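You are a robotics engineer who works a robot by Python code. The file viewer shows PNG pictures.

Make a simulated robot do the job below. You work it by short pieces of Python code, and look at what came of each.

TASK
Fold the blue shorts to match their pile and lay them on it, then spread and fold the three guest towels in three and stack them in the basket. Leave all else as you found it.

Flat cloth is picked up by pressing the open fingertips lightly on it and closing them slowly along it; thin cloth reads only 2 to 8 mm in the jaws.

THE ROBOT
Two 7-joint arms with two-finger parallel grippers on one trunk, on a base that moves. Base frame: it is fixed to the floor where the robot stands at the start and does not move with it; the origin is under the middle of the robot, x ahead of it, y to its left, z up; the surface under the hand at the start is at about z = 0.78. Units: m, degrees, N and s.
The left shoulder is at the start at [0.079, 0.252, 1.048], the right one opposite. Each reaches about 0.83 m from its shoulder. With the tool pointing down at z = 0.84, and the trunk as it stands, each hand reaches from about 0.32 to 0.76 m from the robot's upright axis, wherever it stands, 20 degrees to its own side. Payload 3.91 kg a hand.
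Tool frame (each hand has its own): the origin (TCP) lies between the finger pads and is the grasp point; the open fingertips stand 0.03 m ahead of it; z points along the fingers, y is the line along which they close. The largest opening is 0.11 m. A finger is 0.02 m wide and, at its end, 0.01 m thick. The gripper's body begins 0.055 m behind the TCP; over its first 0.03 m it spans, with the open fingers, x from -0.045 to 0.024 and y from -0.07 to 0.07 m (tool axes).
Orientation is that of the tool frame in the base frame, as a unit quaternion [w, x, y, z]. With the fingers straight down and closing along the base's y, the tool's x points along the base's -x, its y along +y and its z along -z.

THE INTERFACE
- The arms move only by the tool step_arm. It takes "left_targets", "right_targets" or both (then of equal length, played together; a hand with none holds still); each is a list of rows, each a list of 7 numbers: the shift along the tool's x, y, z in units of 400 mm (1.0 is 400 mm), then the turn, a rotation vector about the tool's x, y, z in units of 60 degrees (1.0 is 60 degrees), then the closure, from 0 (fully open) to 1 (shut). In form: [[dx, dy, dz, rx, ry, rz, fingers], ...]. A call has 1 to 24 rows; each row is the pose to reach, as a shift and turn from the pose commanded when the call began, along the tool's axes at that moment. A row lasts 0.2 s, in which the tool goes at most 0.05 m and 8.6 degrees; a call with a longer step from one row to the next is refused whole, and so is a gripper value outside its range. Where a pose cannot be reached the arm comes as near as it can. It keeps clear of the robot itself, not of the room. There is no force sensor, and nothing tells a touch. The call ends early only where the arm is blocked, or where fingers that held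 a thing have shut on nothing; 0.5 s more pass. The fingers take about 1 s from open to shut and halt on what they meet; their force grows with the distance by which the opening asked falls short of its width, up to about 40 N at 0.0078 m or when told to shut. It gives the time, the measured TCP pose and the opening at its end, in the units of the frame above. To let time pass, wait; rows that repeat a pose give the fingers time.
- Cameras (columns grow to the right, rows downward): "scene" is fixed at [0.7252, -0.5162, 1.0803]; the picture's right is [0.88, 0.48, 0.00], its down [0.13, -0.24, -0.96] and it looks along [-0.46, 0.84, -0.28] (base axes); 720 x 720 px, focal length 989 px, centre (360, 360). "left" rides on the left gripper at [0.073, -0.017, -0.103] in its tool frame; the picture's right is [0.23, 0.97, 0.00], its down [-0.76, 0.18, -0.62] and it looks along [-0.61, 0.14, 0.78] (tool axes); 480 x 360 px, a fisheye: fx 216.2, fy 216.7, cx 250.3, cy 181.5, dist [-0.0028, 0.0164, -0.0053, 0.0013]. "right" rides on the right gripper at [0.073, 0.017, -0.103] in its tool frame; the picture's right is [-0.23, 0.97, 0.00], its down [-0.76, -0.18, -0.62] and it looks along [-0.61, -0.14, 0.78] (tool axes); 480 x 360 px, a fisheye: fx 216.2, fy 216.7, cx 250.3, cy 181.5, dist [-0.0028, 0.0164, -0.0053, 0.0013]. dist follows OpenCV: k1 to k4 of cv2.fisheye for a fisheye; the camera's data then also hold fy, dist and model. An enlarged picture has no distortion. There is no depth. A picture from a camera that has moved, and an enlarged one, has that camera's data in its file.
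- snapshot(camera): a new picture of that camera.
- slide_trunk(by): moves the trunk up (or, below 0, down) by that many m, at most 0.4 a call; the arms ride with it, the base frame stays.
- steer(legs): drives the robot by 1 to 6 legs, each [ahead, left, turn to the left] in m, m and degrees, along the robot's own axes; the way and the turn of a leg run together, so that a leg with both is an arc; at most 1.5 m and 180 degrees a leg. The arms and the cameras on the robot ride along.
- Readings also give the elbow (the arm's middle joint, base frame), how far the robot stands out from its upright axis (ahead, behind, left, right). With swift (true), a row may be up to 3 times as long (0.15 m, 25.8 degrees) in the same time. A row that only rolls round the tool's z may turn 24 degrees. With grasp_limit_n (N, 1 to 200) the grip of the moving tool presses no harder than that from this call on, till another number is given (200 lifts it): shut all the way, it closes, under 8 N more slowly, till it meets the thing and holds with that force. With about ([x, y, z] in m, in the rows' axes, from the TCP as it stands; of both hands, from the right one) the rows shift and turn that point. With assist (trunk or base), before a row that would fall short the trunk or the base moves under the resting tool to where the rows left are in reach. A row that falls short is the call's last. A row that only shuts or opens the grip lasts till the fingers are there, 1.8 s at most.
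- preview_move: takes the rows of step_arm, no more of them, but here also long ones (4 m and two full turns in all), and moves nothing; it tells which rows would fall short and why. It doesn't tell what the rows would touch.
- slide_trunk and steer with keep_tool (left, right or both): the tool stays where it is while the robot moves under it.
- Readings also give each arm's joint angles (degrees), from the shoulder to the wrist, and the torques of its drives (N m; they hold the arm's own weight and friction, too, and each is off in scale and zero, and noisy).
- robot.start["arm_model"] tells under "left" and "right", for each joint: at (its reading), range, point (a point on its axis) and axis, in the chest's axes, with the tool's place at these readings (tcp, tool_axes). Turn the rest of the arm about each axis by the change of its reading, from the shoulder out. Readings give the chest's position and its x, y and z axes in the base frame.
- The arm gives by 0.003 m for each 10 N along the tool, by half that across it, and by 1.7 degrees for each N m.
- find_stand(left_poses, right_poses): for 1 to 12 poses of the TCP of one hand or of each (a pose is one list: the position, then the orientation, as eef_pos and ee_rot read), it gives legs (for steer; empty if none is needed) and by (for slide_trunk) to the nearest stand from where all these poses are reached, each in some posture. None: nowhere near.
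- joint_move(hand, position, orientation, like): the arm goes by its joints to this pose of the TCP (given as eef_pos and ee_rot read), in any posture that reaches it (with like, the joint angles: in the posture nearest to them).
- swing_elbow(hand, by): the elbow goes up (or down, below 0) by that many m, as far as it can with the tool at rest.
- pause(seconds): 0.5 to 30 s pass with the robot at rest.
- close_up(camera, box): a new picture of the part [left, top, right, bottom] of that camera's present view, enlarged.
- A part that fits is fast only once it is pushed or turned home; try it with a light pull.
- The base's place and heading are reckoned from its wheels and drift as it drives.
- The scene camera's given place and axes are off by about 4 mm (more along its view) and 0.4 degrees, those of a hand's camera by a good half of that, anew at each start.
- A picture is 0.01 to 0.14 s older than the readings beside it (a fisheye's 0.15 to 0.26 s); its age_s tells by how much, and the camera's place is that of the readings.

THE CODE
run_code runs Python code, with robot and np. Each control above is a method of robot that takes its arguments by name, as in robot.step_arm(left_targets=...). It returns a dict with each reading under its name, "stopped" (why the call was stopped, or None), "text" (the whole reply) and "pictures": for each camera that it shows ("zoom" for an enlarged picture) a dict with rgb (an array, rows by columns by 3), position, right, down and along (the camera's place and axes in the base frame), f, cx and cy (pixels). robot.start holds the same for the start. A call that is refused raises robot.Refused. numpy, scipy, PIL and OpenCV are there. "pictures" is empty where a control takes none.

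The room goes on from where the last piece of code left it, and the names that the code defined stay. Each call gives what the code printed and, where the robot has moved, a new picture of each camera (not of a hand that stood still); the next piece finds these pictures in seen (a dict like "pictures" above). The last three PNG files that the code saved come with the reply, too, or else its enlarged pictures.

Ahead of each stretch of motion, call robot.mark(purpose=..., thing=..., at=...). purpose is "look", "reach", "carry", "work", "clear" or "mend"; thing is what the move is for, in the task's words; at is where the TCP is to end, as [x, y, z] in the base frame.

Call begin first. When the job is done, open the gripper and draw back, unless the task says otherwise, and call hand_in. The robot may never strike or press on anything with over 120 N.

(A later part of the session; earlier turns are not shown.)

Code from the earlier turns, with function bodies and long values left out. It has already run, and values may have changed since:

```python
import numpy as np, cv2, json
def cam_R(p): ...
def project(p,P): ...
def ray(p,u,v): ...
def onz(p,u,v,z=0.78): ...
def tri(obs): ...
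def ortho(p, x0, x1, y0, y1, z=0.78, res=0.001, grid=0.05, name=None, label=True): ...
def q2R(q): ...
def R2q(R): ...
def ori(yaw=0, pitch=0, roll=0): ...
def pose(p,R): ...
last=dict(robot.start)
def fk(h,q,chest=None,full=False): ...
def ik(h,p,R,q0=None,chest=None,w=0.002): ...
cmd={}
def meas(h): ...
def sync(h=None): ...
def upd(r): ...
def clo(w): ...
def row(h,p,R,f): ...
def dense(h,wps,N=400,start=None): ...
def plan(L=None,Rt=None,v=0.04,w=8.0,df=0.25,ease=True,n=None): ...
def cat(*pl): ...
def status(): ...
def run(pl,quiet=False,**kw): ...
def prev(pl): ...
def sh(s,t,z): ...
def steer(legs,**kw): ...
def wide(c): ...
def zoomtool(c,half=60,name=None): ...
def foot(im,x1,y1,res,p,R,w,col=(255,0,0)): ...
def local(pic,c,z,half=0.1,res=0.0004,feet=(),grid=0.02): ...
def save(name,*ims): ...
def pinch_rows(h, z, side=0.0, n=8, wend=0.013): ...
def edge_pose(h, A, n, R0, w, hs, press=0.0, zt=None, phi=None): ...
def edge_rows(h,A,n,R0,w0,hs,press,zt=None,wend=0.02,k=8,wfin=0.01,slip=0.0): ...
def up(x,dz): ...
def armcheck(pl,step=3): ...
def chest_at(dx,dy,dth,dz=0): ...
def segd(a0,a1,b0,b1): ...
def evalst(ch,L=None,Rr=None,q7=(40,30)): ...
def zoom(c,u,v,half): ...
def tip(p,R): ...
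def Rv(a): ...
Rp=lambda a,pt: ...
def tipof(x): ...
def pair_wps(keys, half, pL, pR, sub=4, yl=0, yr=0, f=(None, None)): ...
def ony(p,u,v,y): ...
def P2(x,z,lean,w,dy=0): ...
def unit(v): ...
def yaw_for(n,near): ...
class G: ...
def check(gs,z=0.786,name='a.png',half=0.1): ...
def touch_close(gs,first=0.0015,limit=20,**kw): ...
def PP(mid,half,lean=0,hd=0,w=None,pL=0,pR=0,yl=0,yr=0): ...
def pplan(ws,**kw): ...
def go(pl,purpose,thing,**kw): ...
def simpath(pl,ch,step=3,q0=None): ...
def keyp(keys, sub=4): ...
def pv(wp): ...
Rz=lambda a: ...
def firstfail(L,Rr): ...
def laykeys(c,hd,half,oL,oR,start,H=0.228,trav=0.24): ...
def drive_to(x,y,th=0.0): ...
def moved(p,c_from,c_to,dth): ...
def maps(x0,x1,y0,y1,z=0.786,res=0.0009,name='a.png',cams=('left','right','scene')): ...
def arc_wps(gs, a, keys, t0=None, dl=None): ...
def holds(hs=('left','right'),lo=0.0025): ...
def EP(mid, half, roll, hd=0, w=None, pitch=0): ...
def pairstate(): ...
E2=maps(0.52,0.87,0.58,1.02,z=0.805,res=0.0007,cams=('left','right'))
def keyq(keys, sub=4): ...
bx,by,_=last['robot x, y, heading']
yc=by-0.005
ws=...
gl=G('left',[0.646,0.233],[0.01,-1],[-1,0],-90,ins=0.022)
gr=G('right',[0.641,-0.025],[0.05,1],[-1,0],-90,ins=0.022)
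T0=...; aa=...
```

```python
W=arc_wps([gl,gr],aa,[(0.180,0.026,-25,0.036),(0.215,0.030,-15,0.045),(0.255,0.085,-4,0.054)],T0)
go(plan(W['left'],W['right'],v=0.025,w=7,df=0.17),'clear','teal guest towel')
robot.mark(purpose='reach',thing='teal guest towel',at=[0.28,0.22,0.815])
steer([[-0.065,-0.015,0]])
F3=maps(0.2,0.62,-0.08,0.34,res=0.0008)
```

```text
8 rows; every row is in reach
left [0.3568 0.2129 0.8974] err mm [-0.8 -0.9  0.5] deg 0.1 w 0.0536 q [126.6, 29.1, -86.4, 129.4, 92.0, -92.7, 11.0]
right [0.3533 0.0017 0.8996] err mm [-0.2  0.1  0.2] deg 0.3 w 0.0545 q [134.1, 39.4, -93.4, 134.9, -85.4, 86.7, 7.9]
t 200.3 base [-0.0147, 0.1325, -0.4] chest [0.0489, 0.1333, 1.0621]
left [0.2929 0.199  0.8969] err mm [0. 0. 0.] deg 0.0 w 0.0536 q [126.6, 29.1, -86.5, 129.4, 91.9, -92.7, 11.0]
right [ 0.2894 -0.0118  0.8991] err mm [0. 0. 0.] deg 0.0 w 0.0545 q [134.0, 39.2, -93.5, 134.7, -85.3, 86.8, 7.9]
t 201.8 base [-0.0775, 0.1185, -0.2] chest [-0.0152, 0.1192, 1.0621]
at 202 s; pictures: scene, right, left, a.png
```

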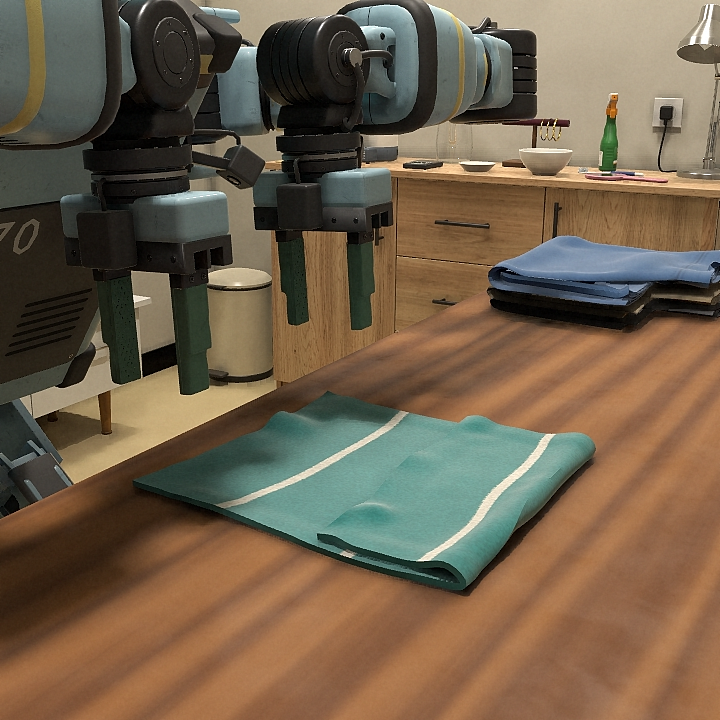

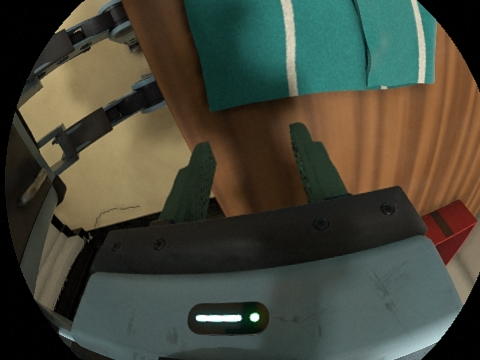

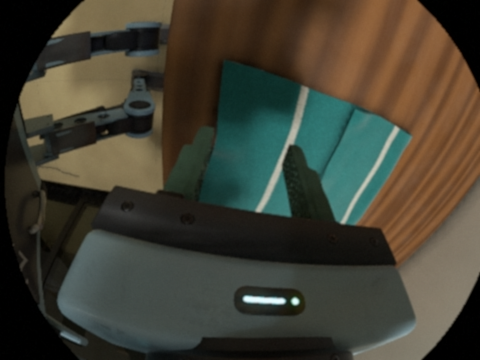

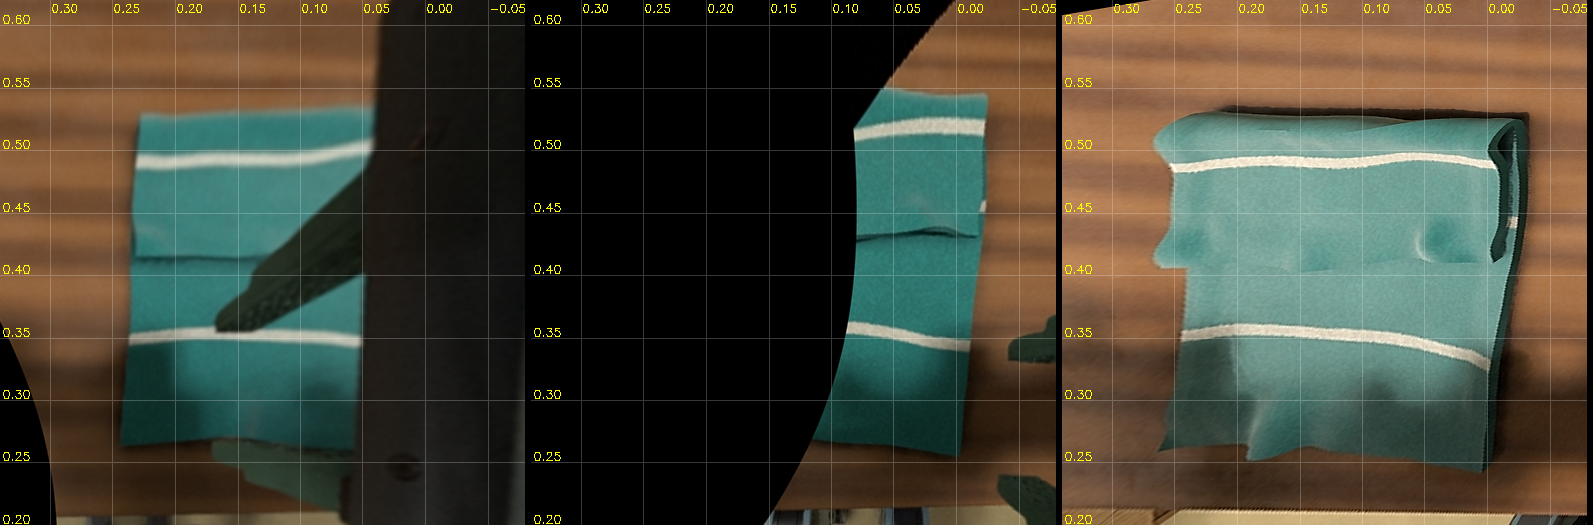

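```python
gl=G('left',[0.264,0.243],[0.02,-1],[1,0],-90,ins=0.022); gr=G('right',[0.256,-0.003],[0.1,1],[1,0],-90,ins=0.022)
go(plan([up(gl.e,0.025)],[up(gr.e,0.025)],v=0.03),'reach','teal guest towel'); check([gl,gr])
```

```text
4 rows; every row is in reach
left [0.2737 0.2214 0.8386] err mm [0.1 0.2 0.4] deg 0.3 w 0.0536 q [120.1, 33.2, -92.2, 135.2, 81.8, -89.8, 13.3]
right [0.2669 0.0171 0.8417] err mm [-0.4 -0.9  1. ] deg 0.2 w 0.0545 q [127.1, 32.1, -98.4, 136.0, -95.4, 84.3, 19.5]
t 203.7 base [-0.0778, 0.1184, -0.2] chest [-0.0157, 0.1189, 1.0621]
at 204 s; pictures: scene, right, left, a.png
```

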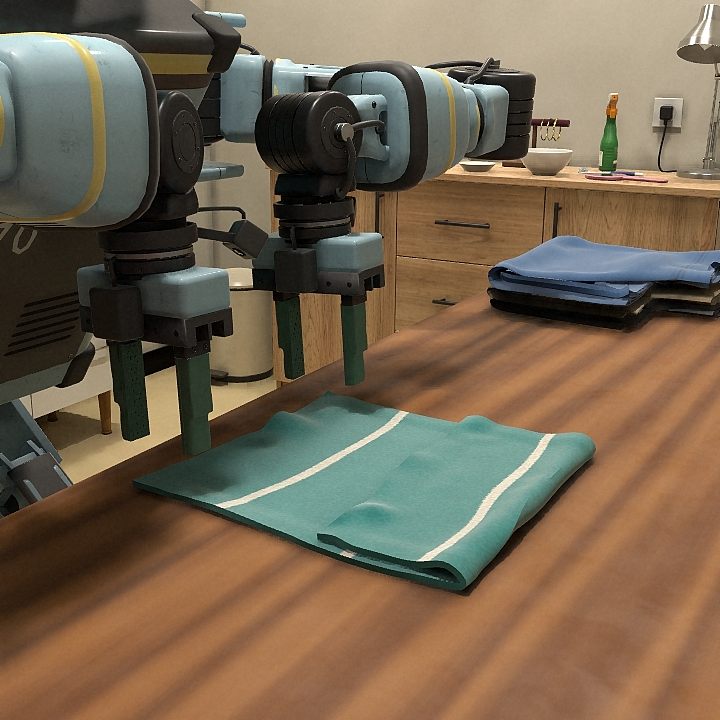

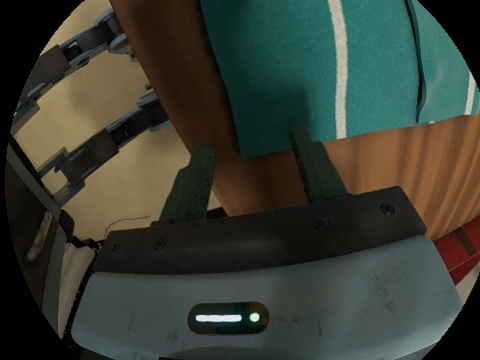

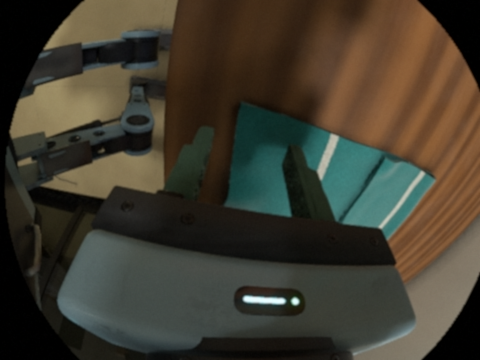

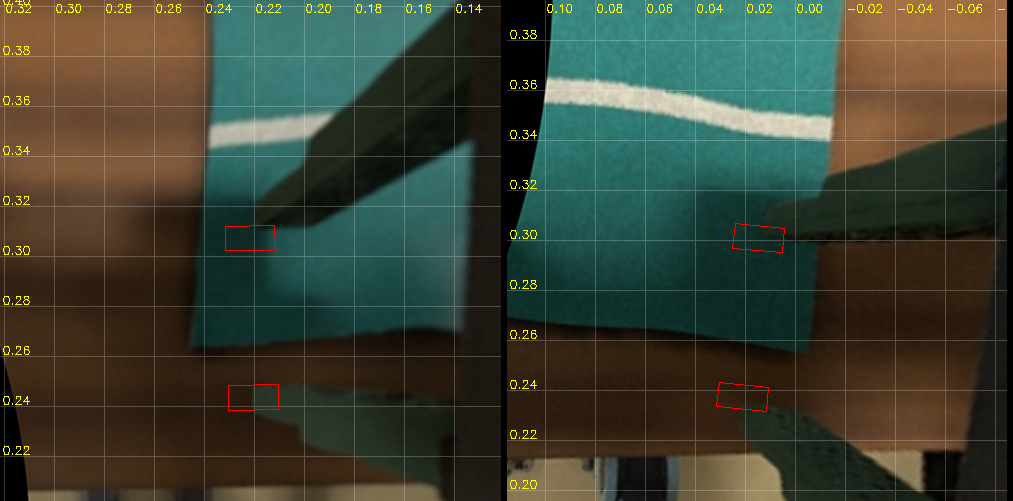

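```python
robot.mark(purpose='reach',thing='teal guest towel',at=[float(x) for x in gl.e[0]])
touch_close([gl,gr],first=0.0008)
if holds():
    aa=unit([1,-0.07]); T0={h:tipof(cmd[h]) for h in cmd}; DL={'left':[-0.003,0.001],'right':[0.005,-0.004]}
    W=arc_wps([gl,gr],aa,[(0.012,0.048,4),(0.075,0.098,-8),(0.146,0.077,-20),(0.186,0.032,-28)],T0,DL)
    go(plan(W['left'],W['right'],v=0.024,w=6),'work','teal guest towel')
```

```text
left give mm 2.1 (free 0.4) press -0.1
right give mm 0.7 (free 1.0) press 2.6
left [0.2918 0.2211 0.8146] err mm [ 0.4 -0.4  1.8] deg 0.3 w 0.0049 q [118.8, 32.9, -96.4, 134.2, 72.7, -88.4, 13.5]
right [0.2847 0.0151 0.8155] err mm [-0.3 -1.1  2.9] deg 0.2 w 0.0074 q [125.6, 31.6, -102.9, 135.2, -105.1, 83.3, 20.8]
t 207.1 base [-0.0778, 0.1184, -0.2] chest [-0.0163, 0.1192, 1.0617]
14 rows; every row is in reach
left [0.4931 0.2089 0.8407] err mm [0.5 0.2 0.2] deg 0.2 w 0.0046 q [118.1, 7.8, -88.9, 49.7, 103.9, -109.0, -44.1]
right [ 0.4941 -0.0026  0.8438] err mm [-0.1 -0.4  0.8] deg 0.1 w 0.0047 q [120.9, 13.8, -94.5, 54.3, -68.9, 104.8, -42.4]
t 210.9 base [-0.0778, 0.1184, -0.2] chest [-0.0161, 0.1191, 1.0629]
at 211 s; pictures: scene, right, left
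```

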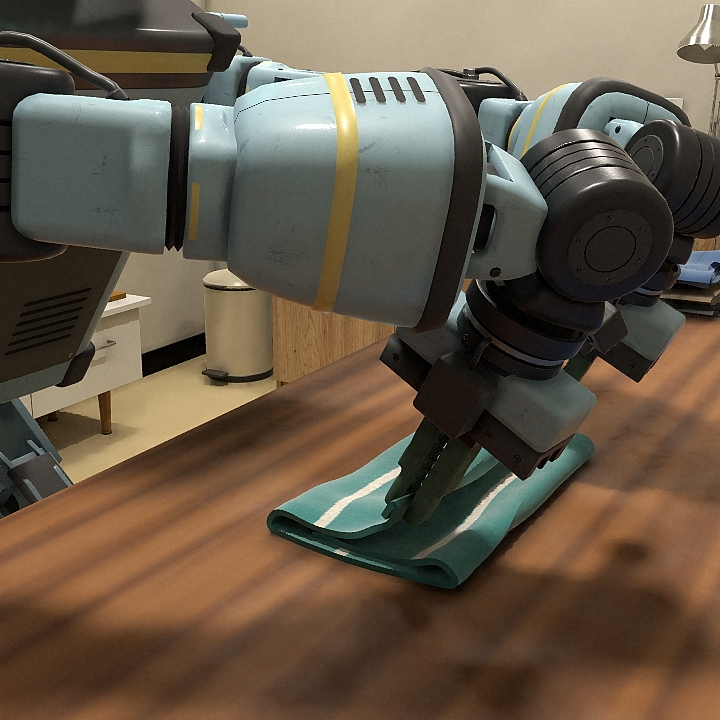

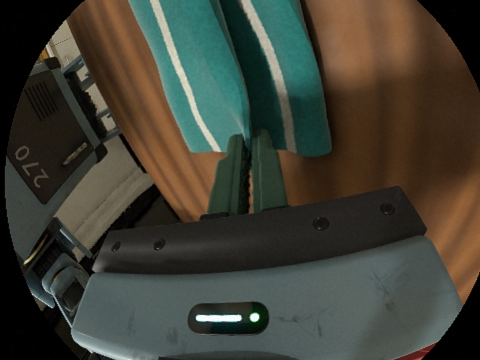

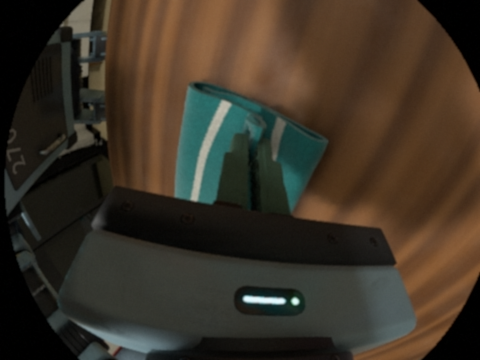

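```python
W=arc_wps([gl,gr],aa,[(0.203,0.036,-23,0.036),(0.236,0.042,-13,0.045),(0.225,0.085,-6,0.055)],T0,DL)
W['left'].append(([0.46,0.232,0.895],ori(-2),clo(0.058))); W['right'].append(([0.46,-0.02,0.895],ori(-2),clo(0.058)))
go(plan(W['left'],W['right'],v=0.025,w=8.3,df=0.17),'clear','teal guest towel')
F4=maps(0.3,0.62,-0.08,0.34,z=0.795,res=0.0008)
```

```text
18 rows; every row is in reach
left [0.4603 0.2317 0.8953] err mm [ 0.3 -0.3  0.3] deg 0.3 w 0.0581 q [128.5, 28.1, -91.9, 94.3, 94.7, -90.2, 64.3]
right [ 0.4599 -0.0212  0.8965] err mm [-0.1 -1.2  1.5] deg 0.2 w 0.0583 q [128.5, 31.8, -91.8, 95.7, -85.1, 90.7, -114.4]
t 214.9 base [-0.0778, 0.1184, -0.2] chest [-0.0159, 0.1191, 1.0624]
at 215 s; pictures: scene, right, left, a.png
```

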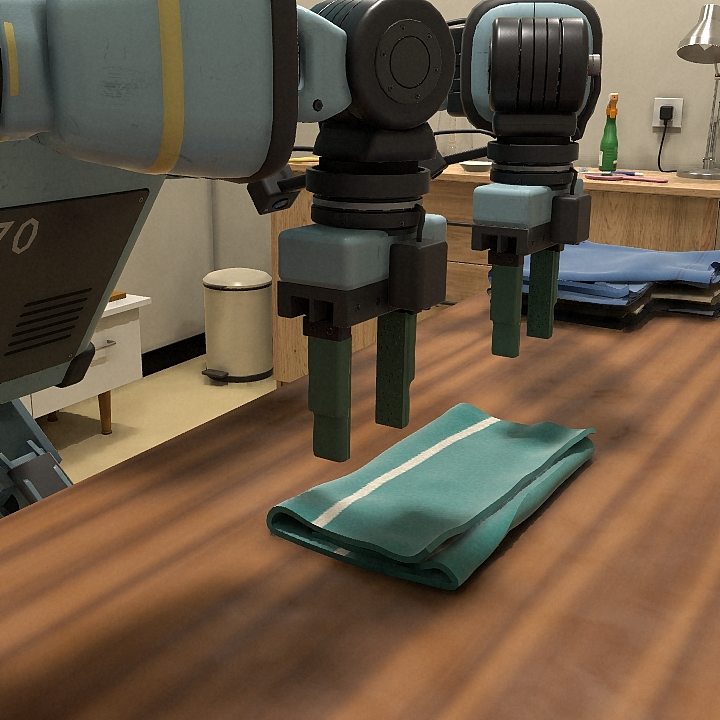

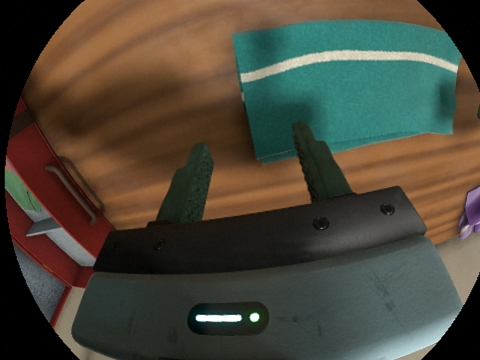

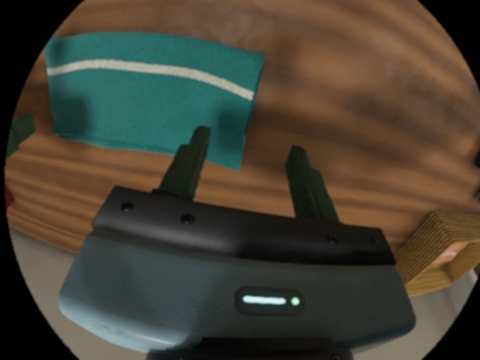

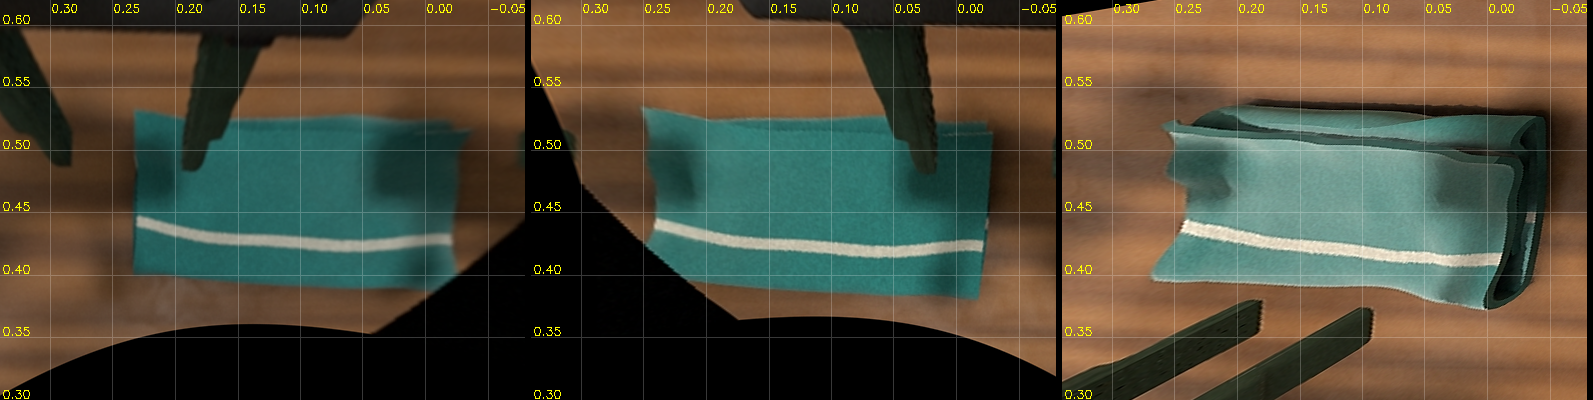

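```python
gl=G('left',[0.464,0.233],[1,-0.01],[0,-1],0,ins=0.0,depth=0.04,w0=0.058,hs=0.010); gr=G('right',[0.453,-0.024],[1,-0.06],[0,1],0,ins=0.0,depth=0.04,w0=0.058,hs=0.010)
def touch_close(gs,first=0.0008,limit=20,pre=None,**kw):
    W={g.h:([up(g.e,pre)] if pre else [])+[up(g.e,0.010),up(g.e,-first)] for g in gs}
    run(plan(W.get('left'),W.get('right'),v=0.014),quiet=True)
    pl={}
    for g in gs:
        give=meas(g.h)[0][2]-cmd[g.h][0][2]
        press=first+(0.001-give if give>0.0006 else 0.0015)
        print(g.h,'give mm %.1f press %.1f'%(give*1000,press*1000))
        pl[g.h]=g.rows(press,**kw)
    return run(pl,grasp_limit_n=limit)
robot.mark(purpose='reach',thing='teal guest towel',at=[float(x) for x in gl.e[0]])
touch_close([gl,gr],first=0.0005,pre=0.035,wend=0.024,wfin=0.016,slip=0.0)
if holds(lo=0.009):
    M,half,hd0=pairstate(); print(M,half,hd0); bx,by,_=last['robot x, y, heading']
    go(pplan([EP(M+[0.005,0,0.05],half,16,hd0),EP([0.51,0.11,0.93],half,12,0,pitch=3),EP([bx+0.655,by,0.975],half,8,0,pitch=6)],v=0.035),'carry','teal guest towel')
```

```text
left give mm 1.7 press -0.2
right give mm 1.7 press -0.2
left [0.4638 0.2091 0.818 ] err mm [ 0.  -0.4  3.1] deg 0.2 w 0.0122 q [116.6, 32.4, -90.4, 94.8, 92.7, -71.5, 60.5]
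right [ 0.4537 -0.0016  0.8211] err mm [-0.7 -1.1  3.7] deg 0.5 w 0.0104 q [116.4, 38.0, -89.9, 99.8, -88.5, 71.2, -116.0]
t 219.4 base [-0.0778, 0.1184, -0.2] chest [-0.0167, 0.1192, 1.063]
[0.45930711 0.10447177 0.78748793] 0.09627520368629337 -2.6012123000871186
8 rows; every row is in reach
left [0.5748 0.2186 1.0054] err mm [ 0.7 -0.3  0.9] deg 0.6 w 0.0104 q [134.6, 16.4, -84.9, 59.8, 97.5, -92.6, 44.7]
right [0.5729 0.0177 1.0062] err mm [-1.2 -0.2  1.7] deg 0.5 w 0.0084 q [135.0, 16.5, -85.4, 60.2, -81.9, 92.5, -135.5]
t 221.5 base [-0.0778, 0.1184, -0.2] chest [-0.0159, 0.1191, 1.0624]
at 222 s; pictures: scene, right, left
```

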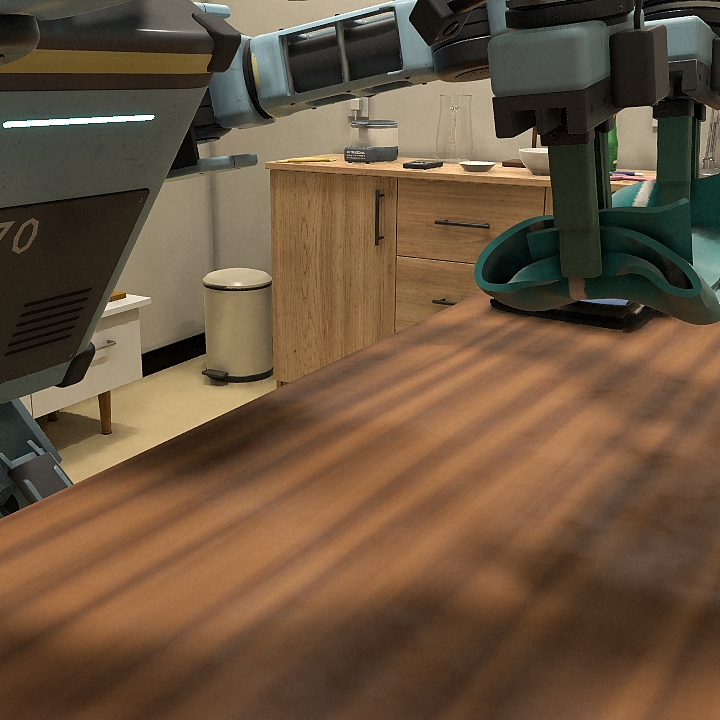

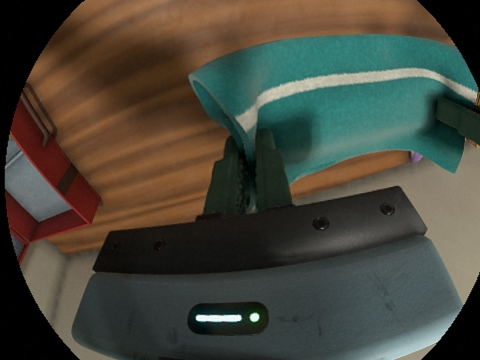

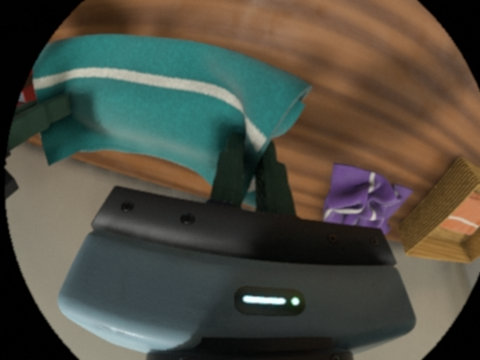

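```python
robot.mark(purpose='carry',thing='teal guest towel',at=[0.68,0.90,0.86])
drive_to(-0.005,0.81,0.0)
G1={c:robot.snapshot(camera=c)['pictures'][c] for c in ('left','right','scene')}
save('a.png',*[ortho(p,0.5,0.9,0.57,1.05,z=0.868,res=0.0012) for p in (E2['left'],G1['left'],E2['right'],G1['right'])])
```

```text
STOPPED stopped in leg 1: the robot was blocked (the scanner: something stands in the base's way); the commanded pose is now the measured one t: 232.2
left_eef_pos: [0.644, 0.8526, 1.0048]
left_ee_rot: [0.051, 0.005, 0.996, -0.073]
left_width: 0.0104
left_joint angles: [134.6, 16.3, -85.0, 59.9, 97.4, -92.7, 44.9]
left_joint torques: [21.77, 0.78, 8.87, -2.04, -0.1, -0.03, -0.06]
left_elbow: [0.3927, 1.0722, 1.121]
right_eef_pos: [0.6415, 0.6529, 1.0054]
right_ee_rot: [0.054, 0.002, 0.996, 0.078]
right_width: 0.0084
right_joint angles: [134.8, 16.7, -85.2, 60.3, -81.9, 92.0, -135.4]
right_joint torques: [23.46, 0.33, 6.95, -1.61, -0.12, 0.24, -0.14]
right_elbow: [0.3859, 0.437, 1.1219]
trunk travel left (down, up): [-0.314, 0.2]
robot x, y, heading: [-0.0056, 0.7653, -0.6]
stands out: [0.69, 0.31, 0.39, 0.39]
chest position: [0.0527, 0.7591, 1.0626]
chest axes: [[0.8398, -0.0089, -0.5428], [0.0106, 0.9999, 0.0], [0.5428, -0.0058, 0.8399]]
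stopped in leg 1: the robot was blocked (the scanner: something stands in the base's way); the commanded pose is now the measured one
left [0.644  0.8526 1.0048] err mm [0. 0. 0.] deg 0.0 w 0.0104 q [134.6, 16.3, -85.0, 59.9, 97.4, -92.7, 44.9]
right [0.6415 0.6529 1.0054] err mm [0. 0. 0.] deg 0.0 w 0.0084 q [134.8, 16.7, -85.2, 60.3, -81.9, 92.0, -135.4]
t 232.2 base [-0.0056, 0.7653, -0.6] chest [0.0527, 0.7591, 1.0626]
at 232 s; pictures: scene, right, left, a.png
```

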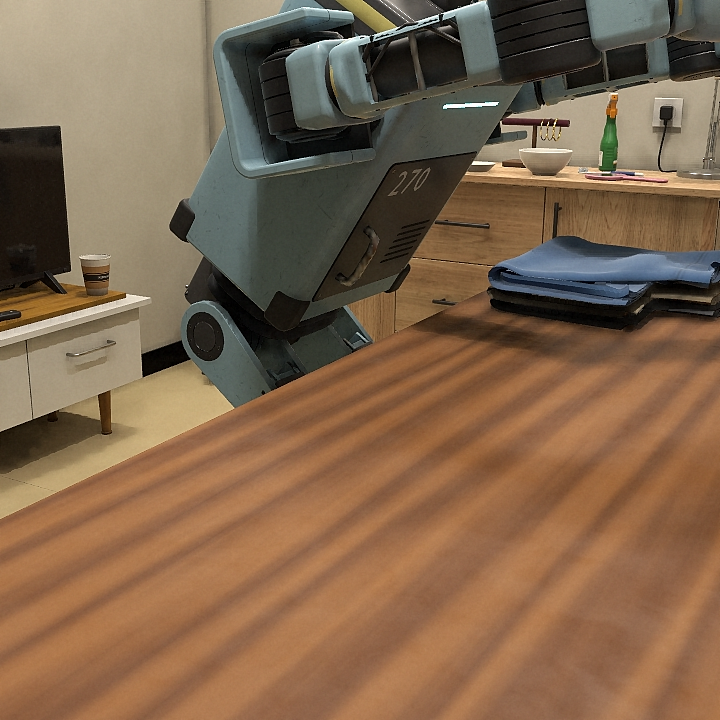

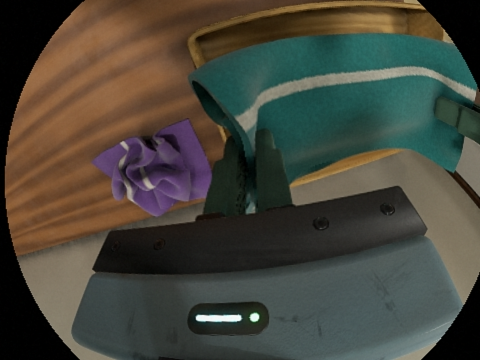

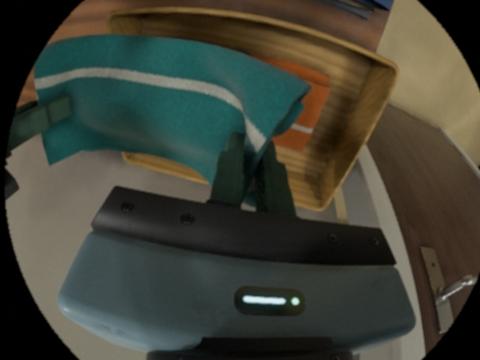

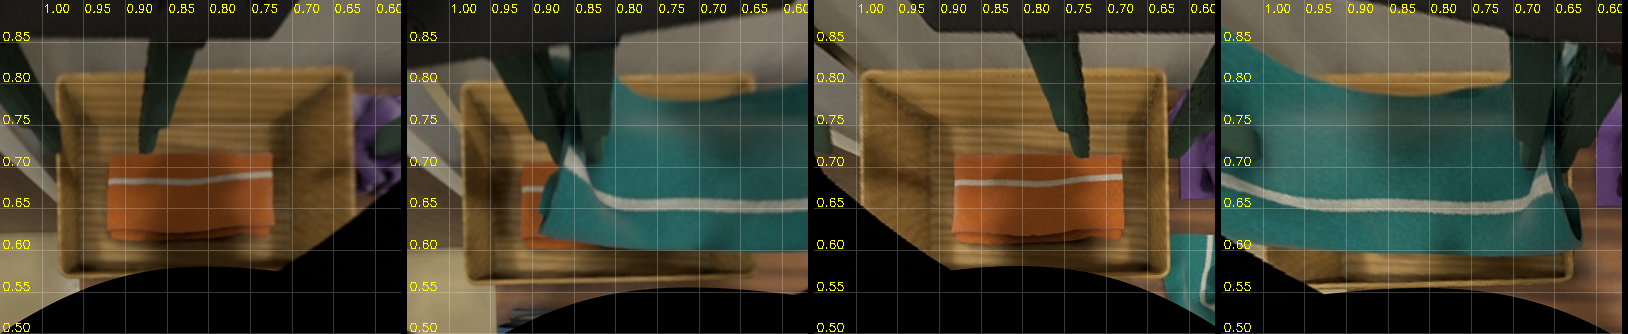

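```python
M,half,hd0=pairstate(); BC=np.array([0.678,0.806])
go(pplan([EP([0.672,0.798,0.95],half,8,0,pitch=8),EP([*BC,0.89],half,7,0,pitch=9),EP([*BC,0.829],half,7,0,pitch=9)],v=0.025),'carry','teal guest towel')
```

```text
9 rows; every row is in reach
left [0.6732 0.9051 0.8581] err mm [-0.1  0.1 -0.3] deg 0.3 w 0.0104 q [121.7, 22.7, -89.0, 63.1, 88.3, -78.3, 40.4]
right [0.6731 0.7066 0.8581] err mm [-0.2 -0.4 -0.3] deg 0.1 w 0.0084 q [122.6, 7.0, -90.9, 51.2, -90.6, 77.7, -136.8]
t 234.3 base [-0.0056, 0.7654, -0.6] chest [0.0527, 0.7591, 1.0623]
at 235 s; pictures: scene, right, left
```

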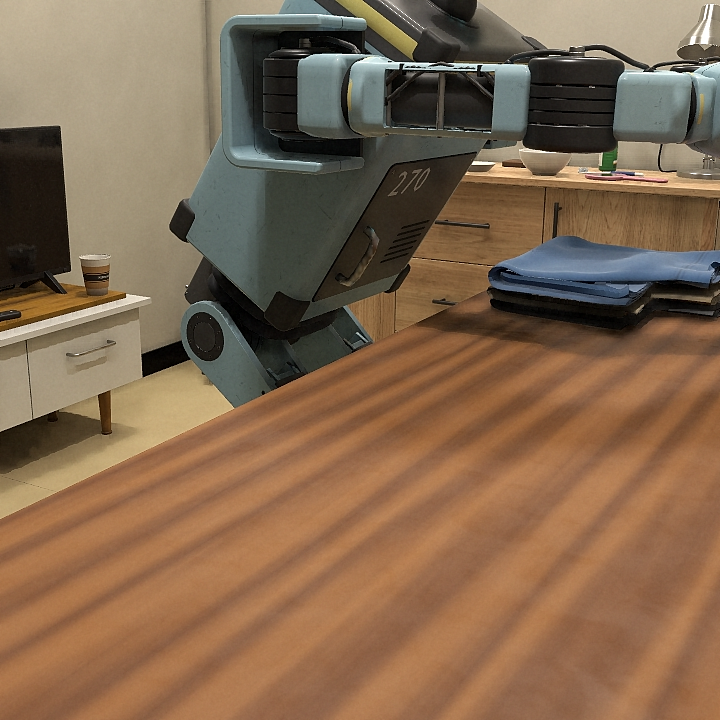

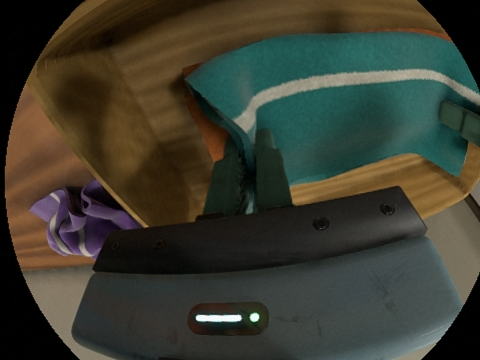

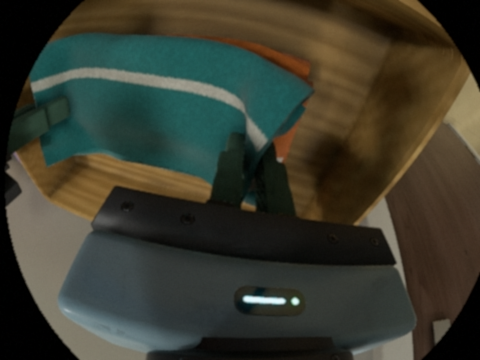

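```python
pl=pplan([EP([*BC,0.829],half+0.017,5,0,w=0.046,pitch=9),EP([*BC,0.87],half+0.024,2,0,w=0.05,pitch=9),EP([0.665,0.795,0.96],half+0.022,0,0,w=0.054,pitch=6)],v=0.03,df=0.15)
go(pl,'clear','teal guest towel')
G2=maps(0.52,0.9,0.35,1.02,z=0.82,res=0.0009,cams=('left','right'))
zp3=zoom('right',150,160,65); save('b.png',zp3['rgb'],zoom('left',175,90,90)['rgb'])
```

```text
9 rows; every row is in reach
left [0.6614 0.9123 0.9894] err mm [-0.5 -0.  -0.4] deg 0.4 w 0.0536 q [133.9, 18.6, -87.7, 57.4, 92.0, -95.7, 39.4]
right [0.662  0.6775 0.9898] err mm [ 0.1 -0.2 -0. ] deg 0.3 w 0.0545 q [134.6, 5.0, -89.2, 45.4, -86.7, 95.2, -140.2]
t 237.4 base [-0.0056, 0.7653, -0.6] chest [0.0522, 0.7591, 1.0653]
at 237 s; pictures: scene, right, left, a.png, b.png
```

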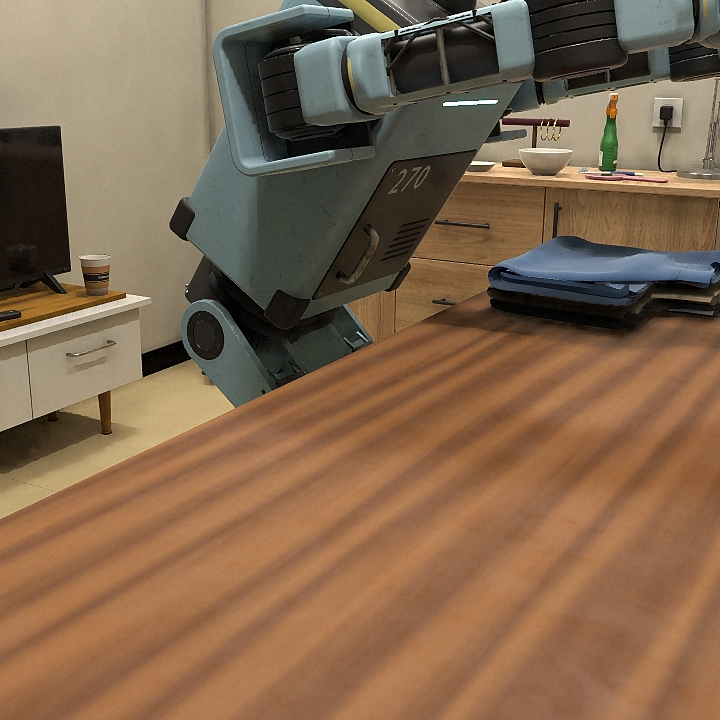

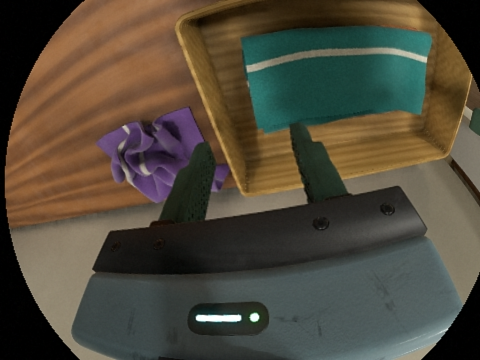

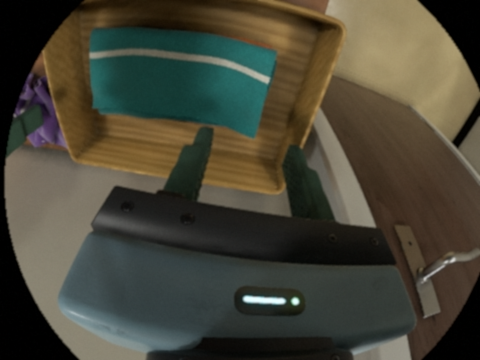

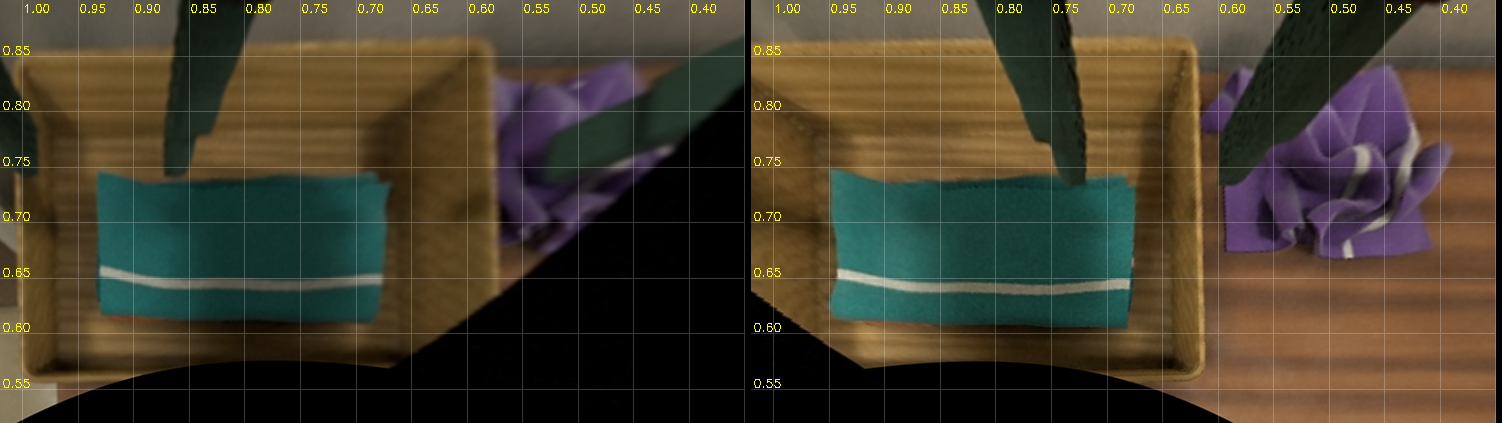

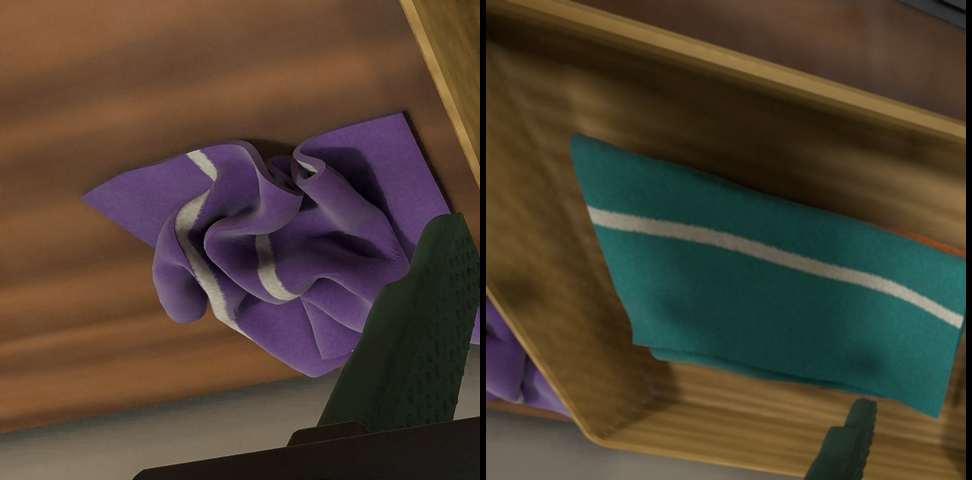

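```python
print(onz(G2['right'],190,108,0.786),onz(G2['right'],97,144,0.786))
robot.mark(purpose='reach',thing='purple guest towel',at=[0.70,0.555,0.815])
drive_to(0.035,0.405,0.0)
gl=G('left',[0.684,0.578],[0.0,-1],[1,0],-90,ins=0.02,pitch=-6); gr=G('right',[0.684,0.372],[-0.05,1],[1,0],-90,ins=0.028)
go(plan([([0.69,0.55,0.96],ori(-50,0)),up(gl.e,0.055)],[([0.69,0.36,0.95],ori(-50,0)),up(gr.e,0.055)],v=0.04),'reach','purple guest towel'); check([gl,gr])
```

```text
[0.68970632 0.58143785 0.786     ] [0.69419289 0.37344669 0.786     ]
left [0.7044 0.5622 0.9892] err mm [0. 0. 0.] deg 0.0 w 0.0536 q [133.9, 18.7, -87.7, 57.6, 92.0, -95.7, 39.5]
right [0.7059 0.327  0.9895] err mm [0. 0. 0.] deg 0.0 w 0.0545 q [134.6, 5.0, -89.2, 45.4, -86.7, 95.2, -140.2]
t 241.3 base [0.0336, 0.4078, -0.4] chest [0.0959, 0.4073, 1.0651]
13 rows; every row is in reach
left [0.6932 0.5548 0.8696] err mm [ 0.  -0.1  0.6] deg 0.2 w 0.0536 q [124.6, 17.6, -92.9, 61.7, 85.8, -90.6, -45.3]
right [0.6912 0.4003 0.8708] err mm [-0.6 -0.1  0.1] deg 0.2 w 0.0545 q [124.5, -3.6, -93.1, 42.0, -88.8, 86.4, -47.7]
t 244.2 base [0.0336, 0.4076, -0.4] chest [0.0957, 0.4068, 1.0652]
at 244 s; pictures: scene, right, left, a.png
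```

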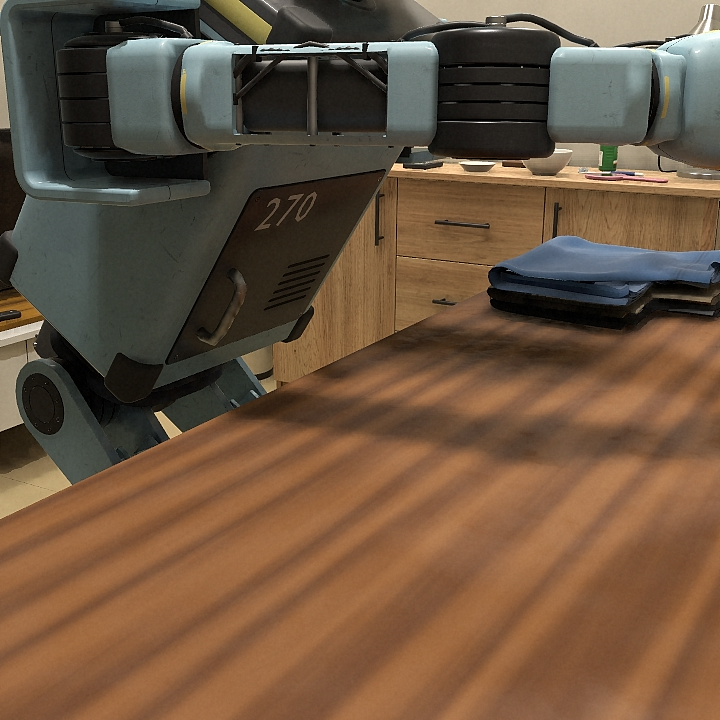

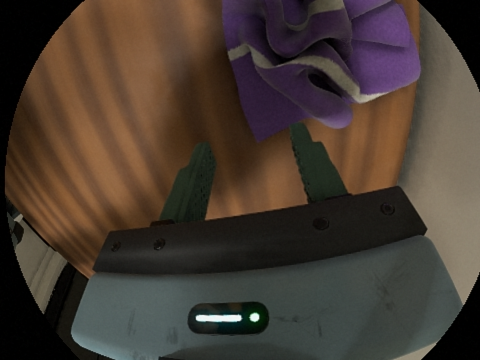

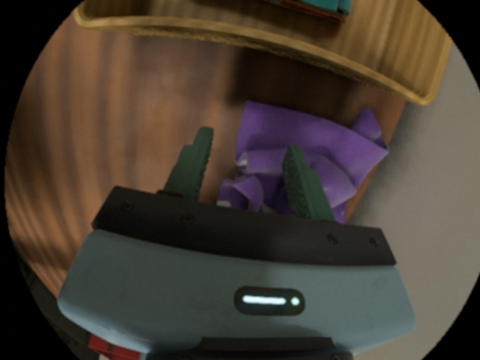

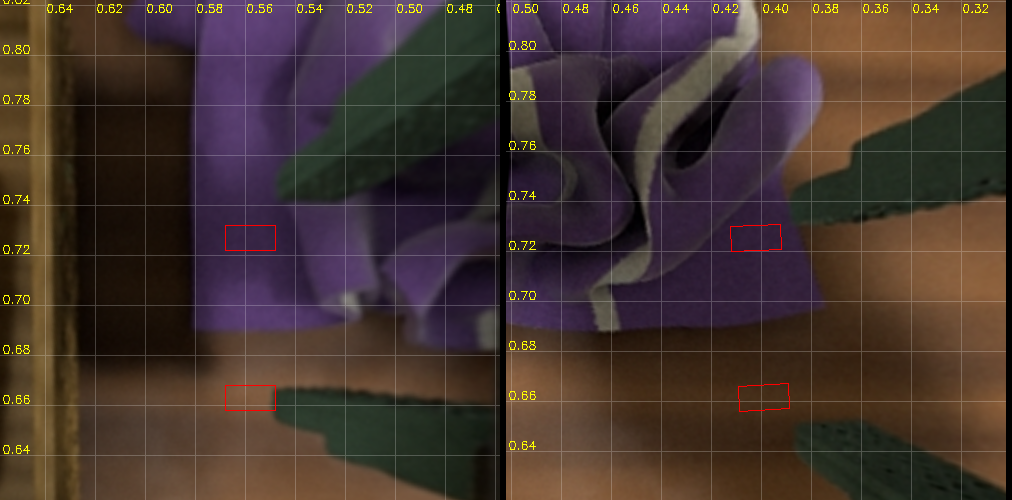

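```python
gl=G('left',[0.690,0.581],[0.0,-1],[1,0],-90,ins=0.016,depth=0.036,pitch=-5); gr=G('right',[0.697,0.375],[-0.08,1],[1,0],-90,ins=0.024,depth=0.034)
robot.mark(purpose='reach',thing='purple guest towel',at=[float(x) for x in gl.e[0]])
touch_close([gl,gr],first=0.0008,pre=0.04,slip=0.0)
save('a.png',zoomtool('left',70)['rgb'],zoomtool('right',70)['rgb'])
```

```text
left give mm 1.0 press 0.8
right give mm 1.2 press 0.6
left [0.7163 0.5625 0.8141] err mm [-0.7  0.1  1.5] deg 0.2 w 0.0046 q [118.9, 17.8, -93.2, 59.4, 79.1, -81.3, -46.1]
right [0.72   0.4002 0.8174] err mm [ 0.1 -0.7  2.8] deg 0.4 w 0.0047 q [119.4, -7.2, -95.4, 33.3, -92.9, 77.0, -53.6]
t 248.3 base [0.0337, 0.4076, -0.4] chest [0.0952, 0.4069, 1.0652]
at 248 s; pictures: scene, right, left, a.png
```

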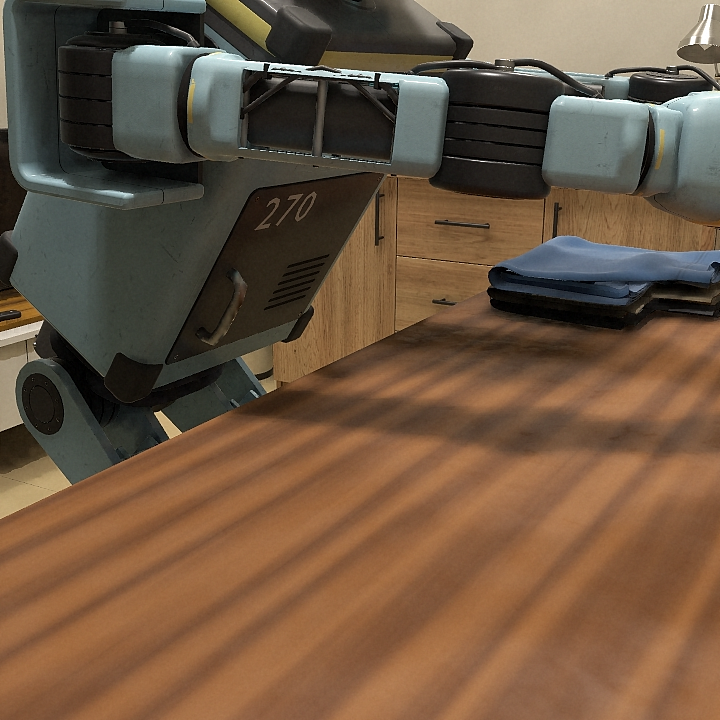

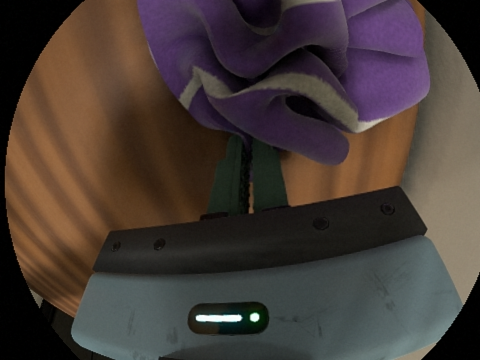

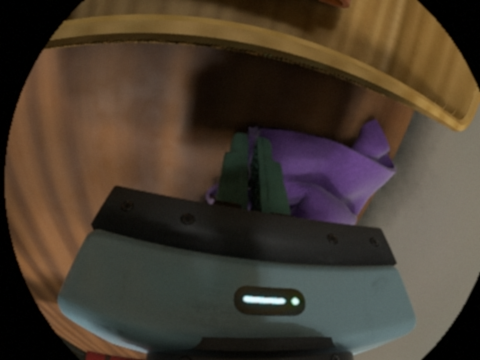

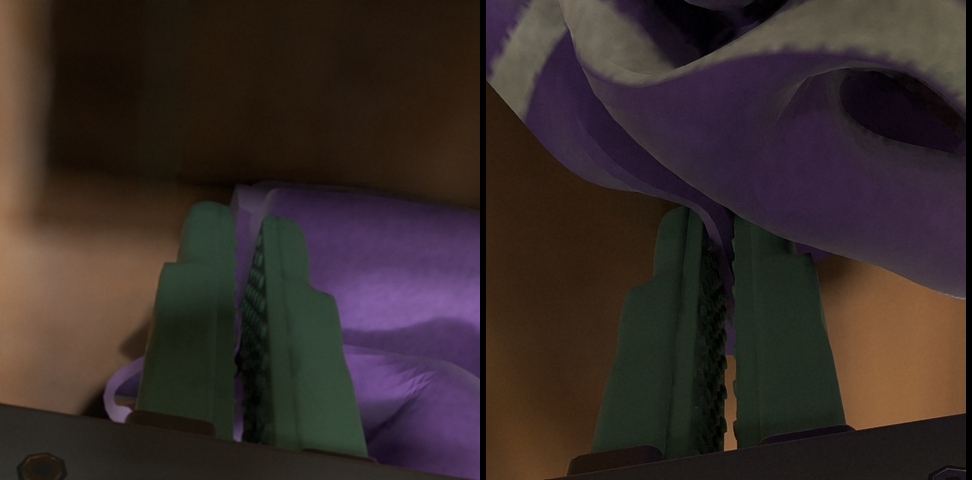

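```python
M,half,hd0=pairstate(); print(M,half,hd0); bx,by,_=last['robot x, y, heading']
pl=pplan([PP([0.70,0.465,0.86],0.088,10,pL=-3),PP([0.64,0.42,0.97],0.125,10),PP([bx+0.54,by-0.01,1.07],0.162,10)],v=0.035)
go(pl,'work','purple guest towel')
```

```text
[0.72304957 0.48314016 0.78403864] 0.08187350713565728 1.046970008576399
12 rows; every row is in reach
left [0.5683 0.5593 1.1001] err mm [-0.2 -0.3  0.6] deg 0.2 w 0.0046 q [144.3, 31.5, -79.5, 91.1, 100.6, -106.5, -27.5]
right [0.5686 0.2352 1.0994] err mm [ 0.1 -0.4 -0.1] deg 0.1 w 0.0047 q [147.6, 33.4, -84.6, 91.1, -76.8, 103.2, -30.7]
t 251.4 base [0.0336, 0.4076, -0.4] chest [0.0959, 0.4072, 1.0652]
at 252 s; pictures: scene, right, left
```

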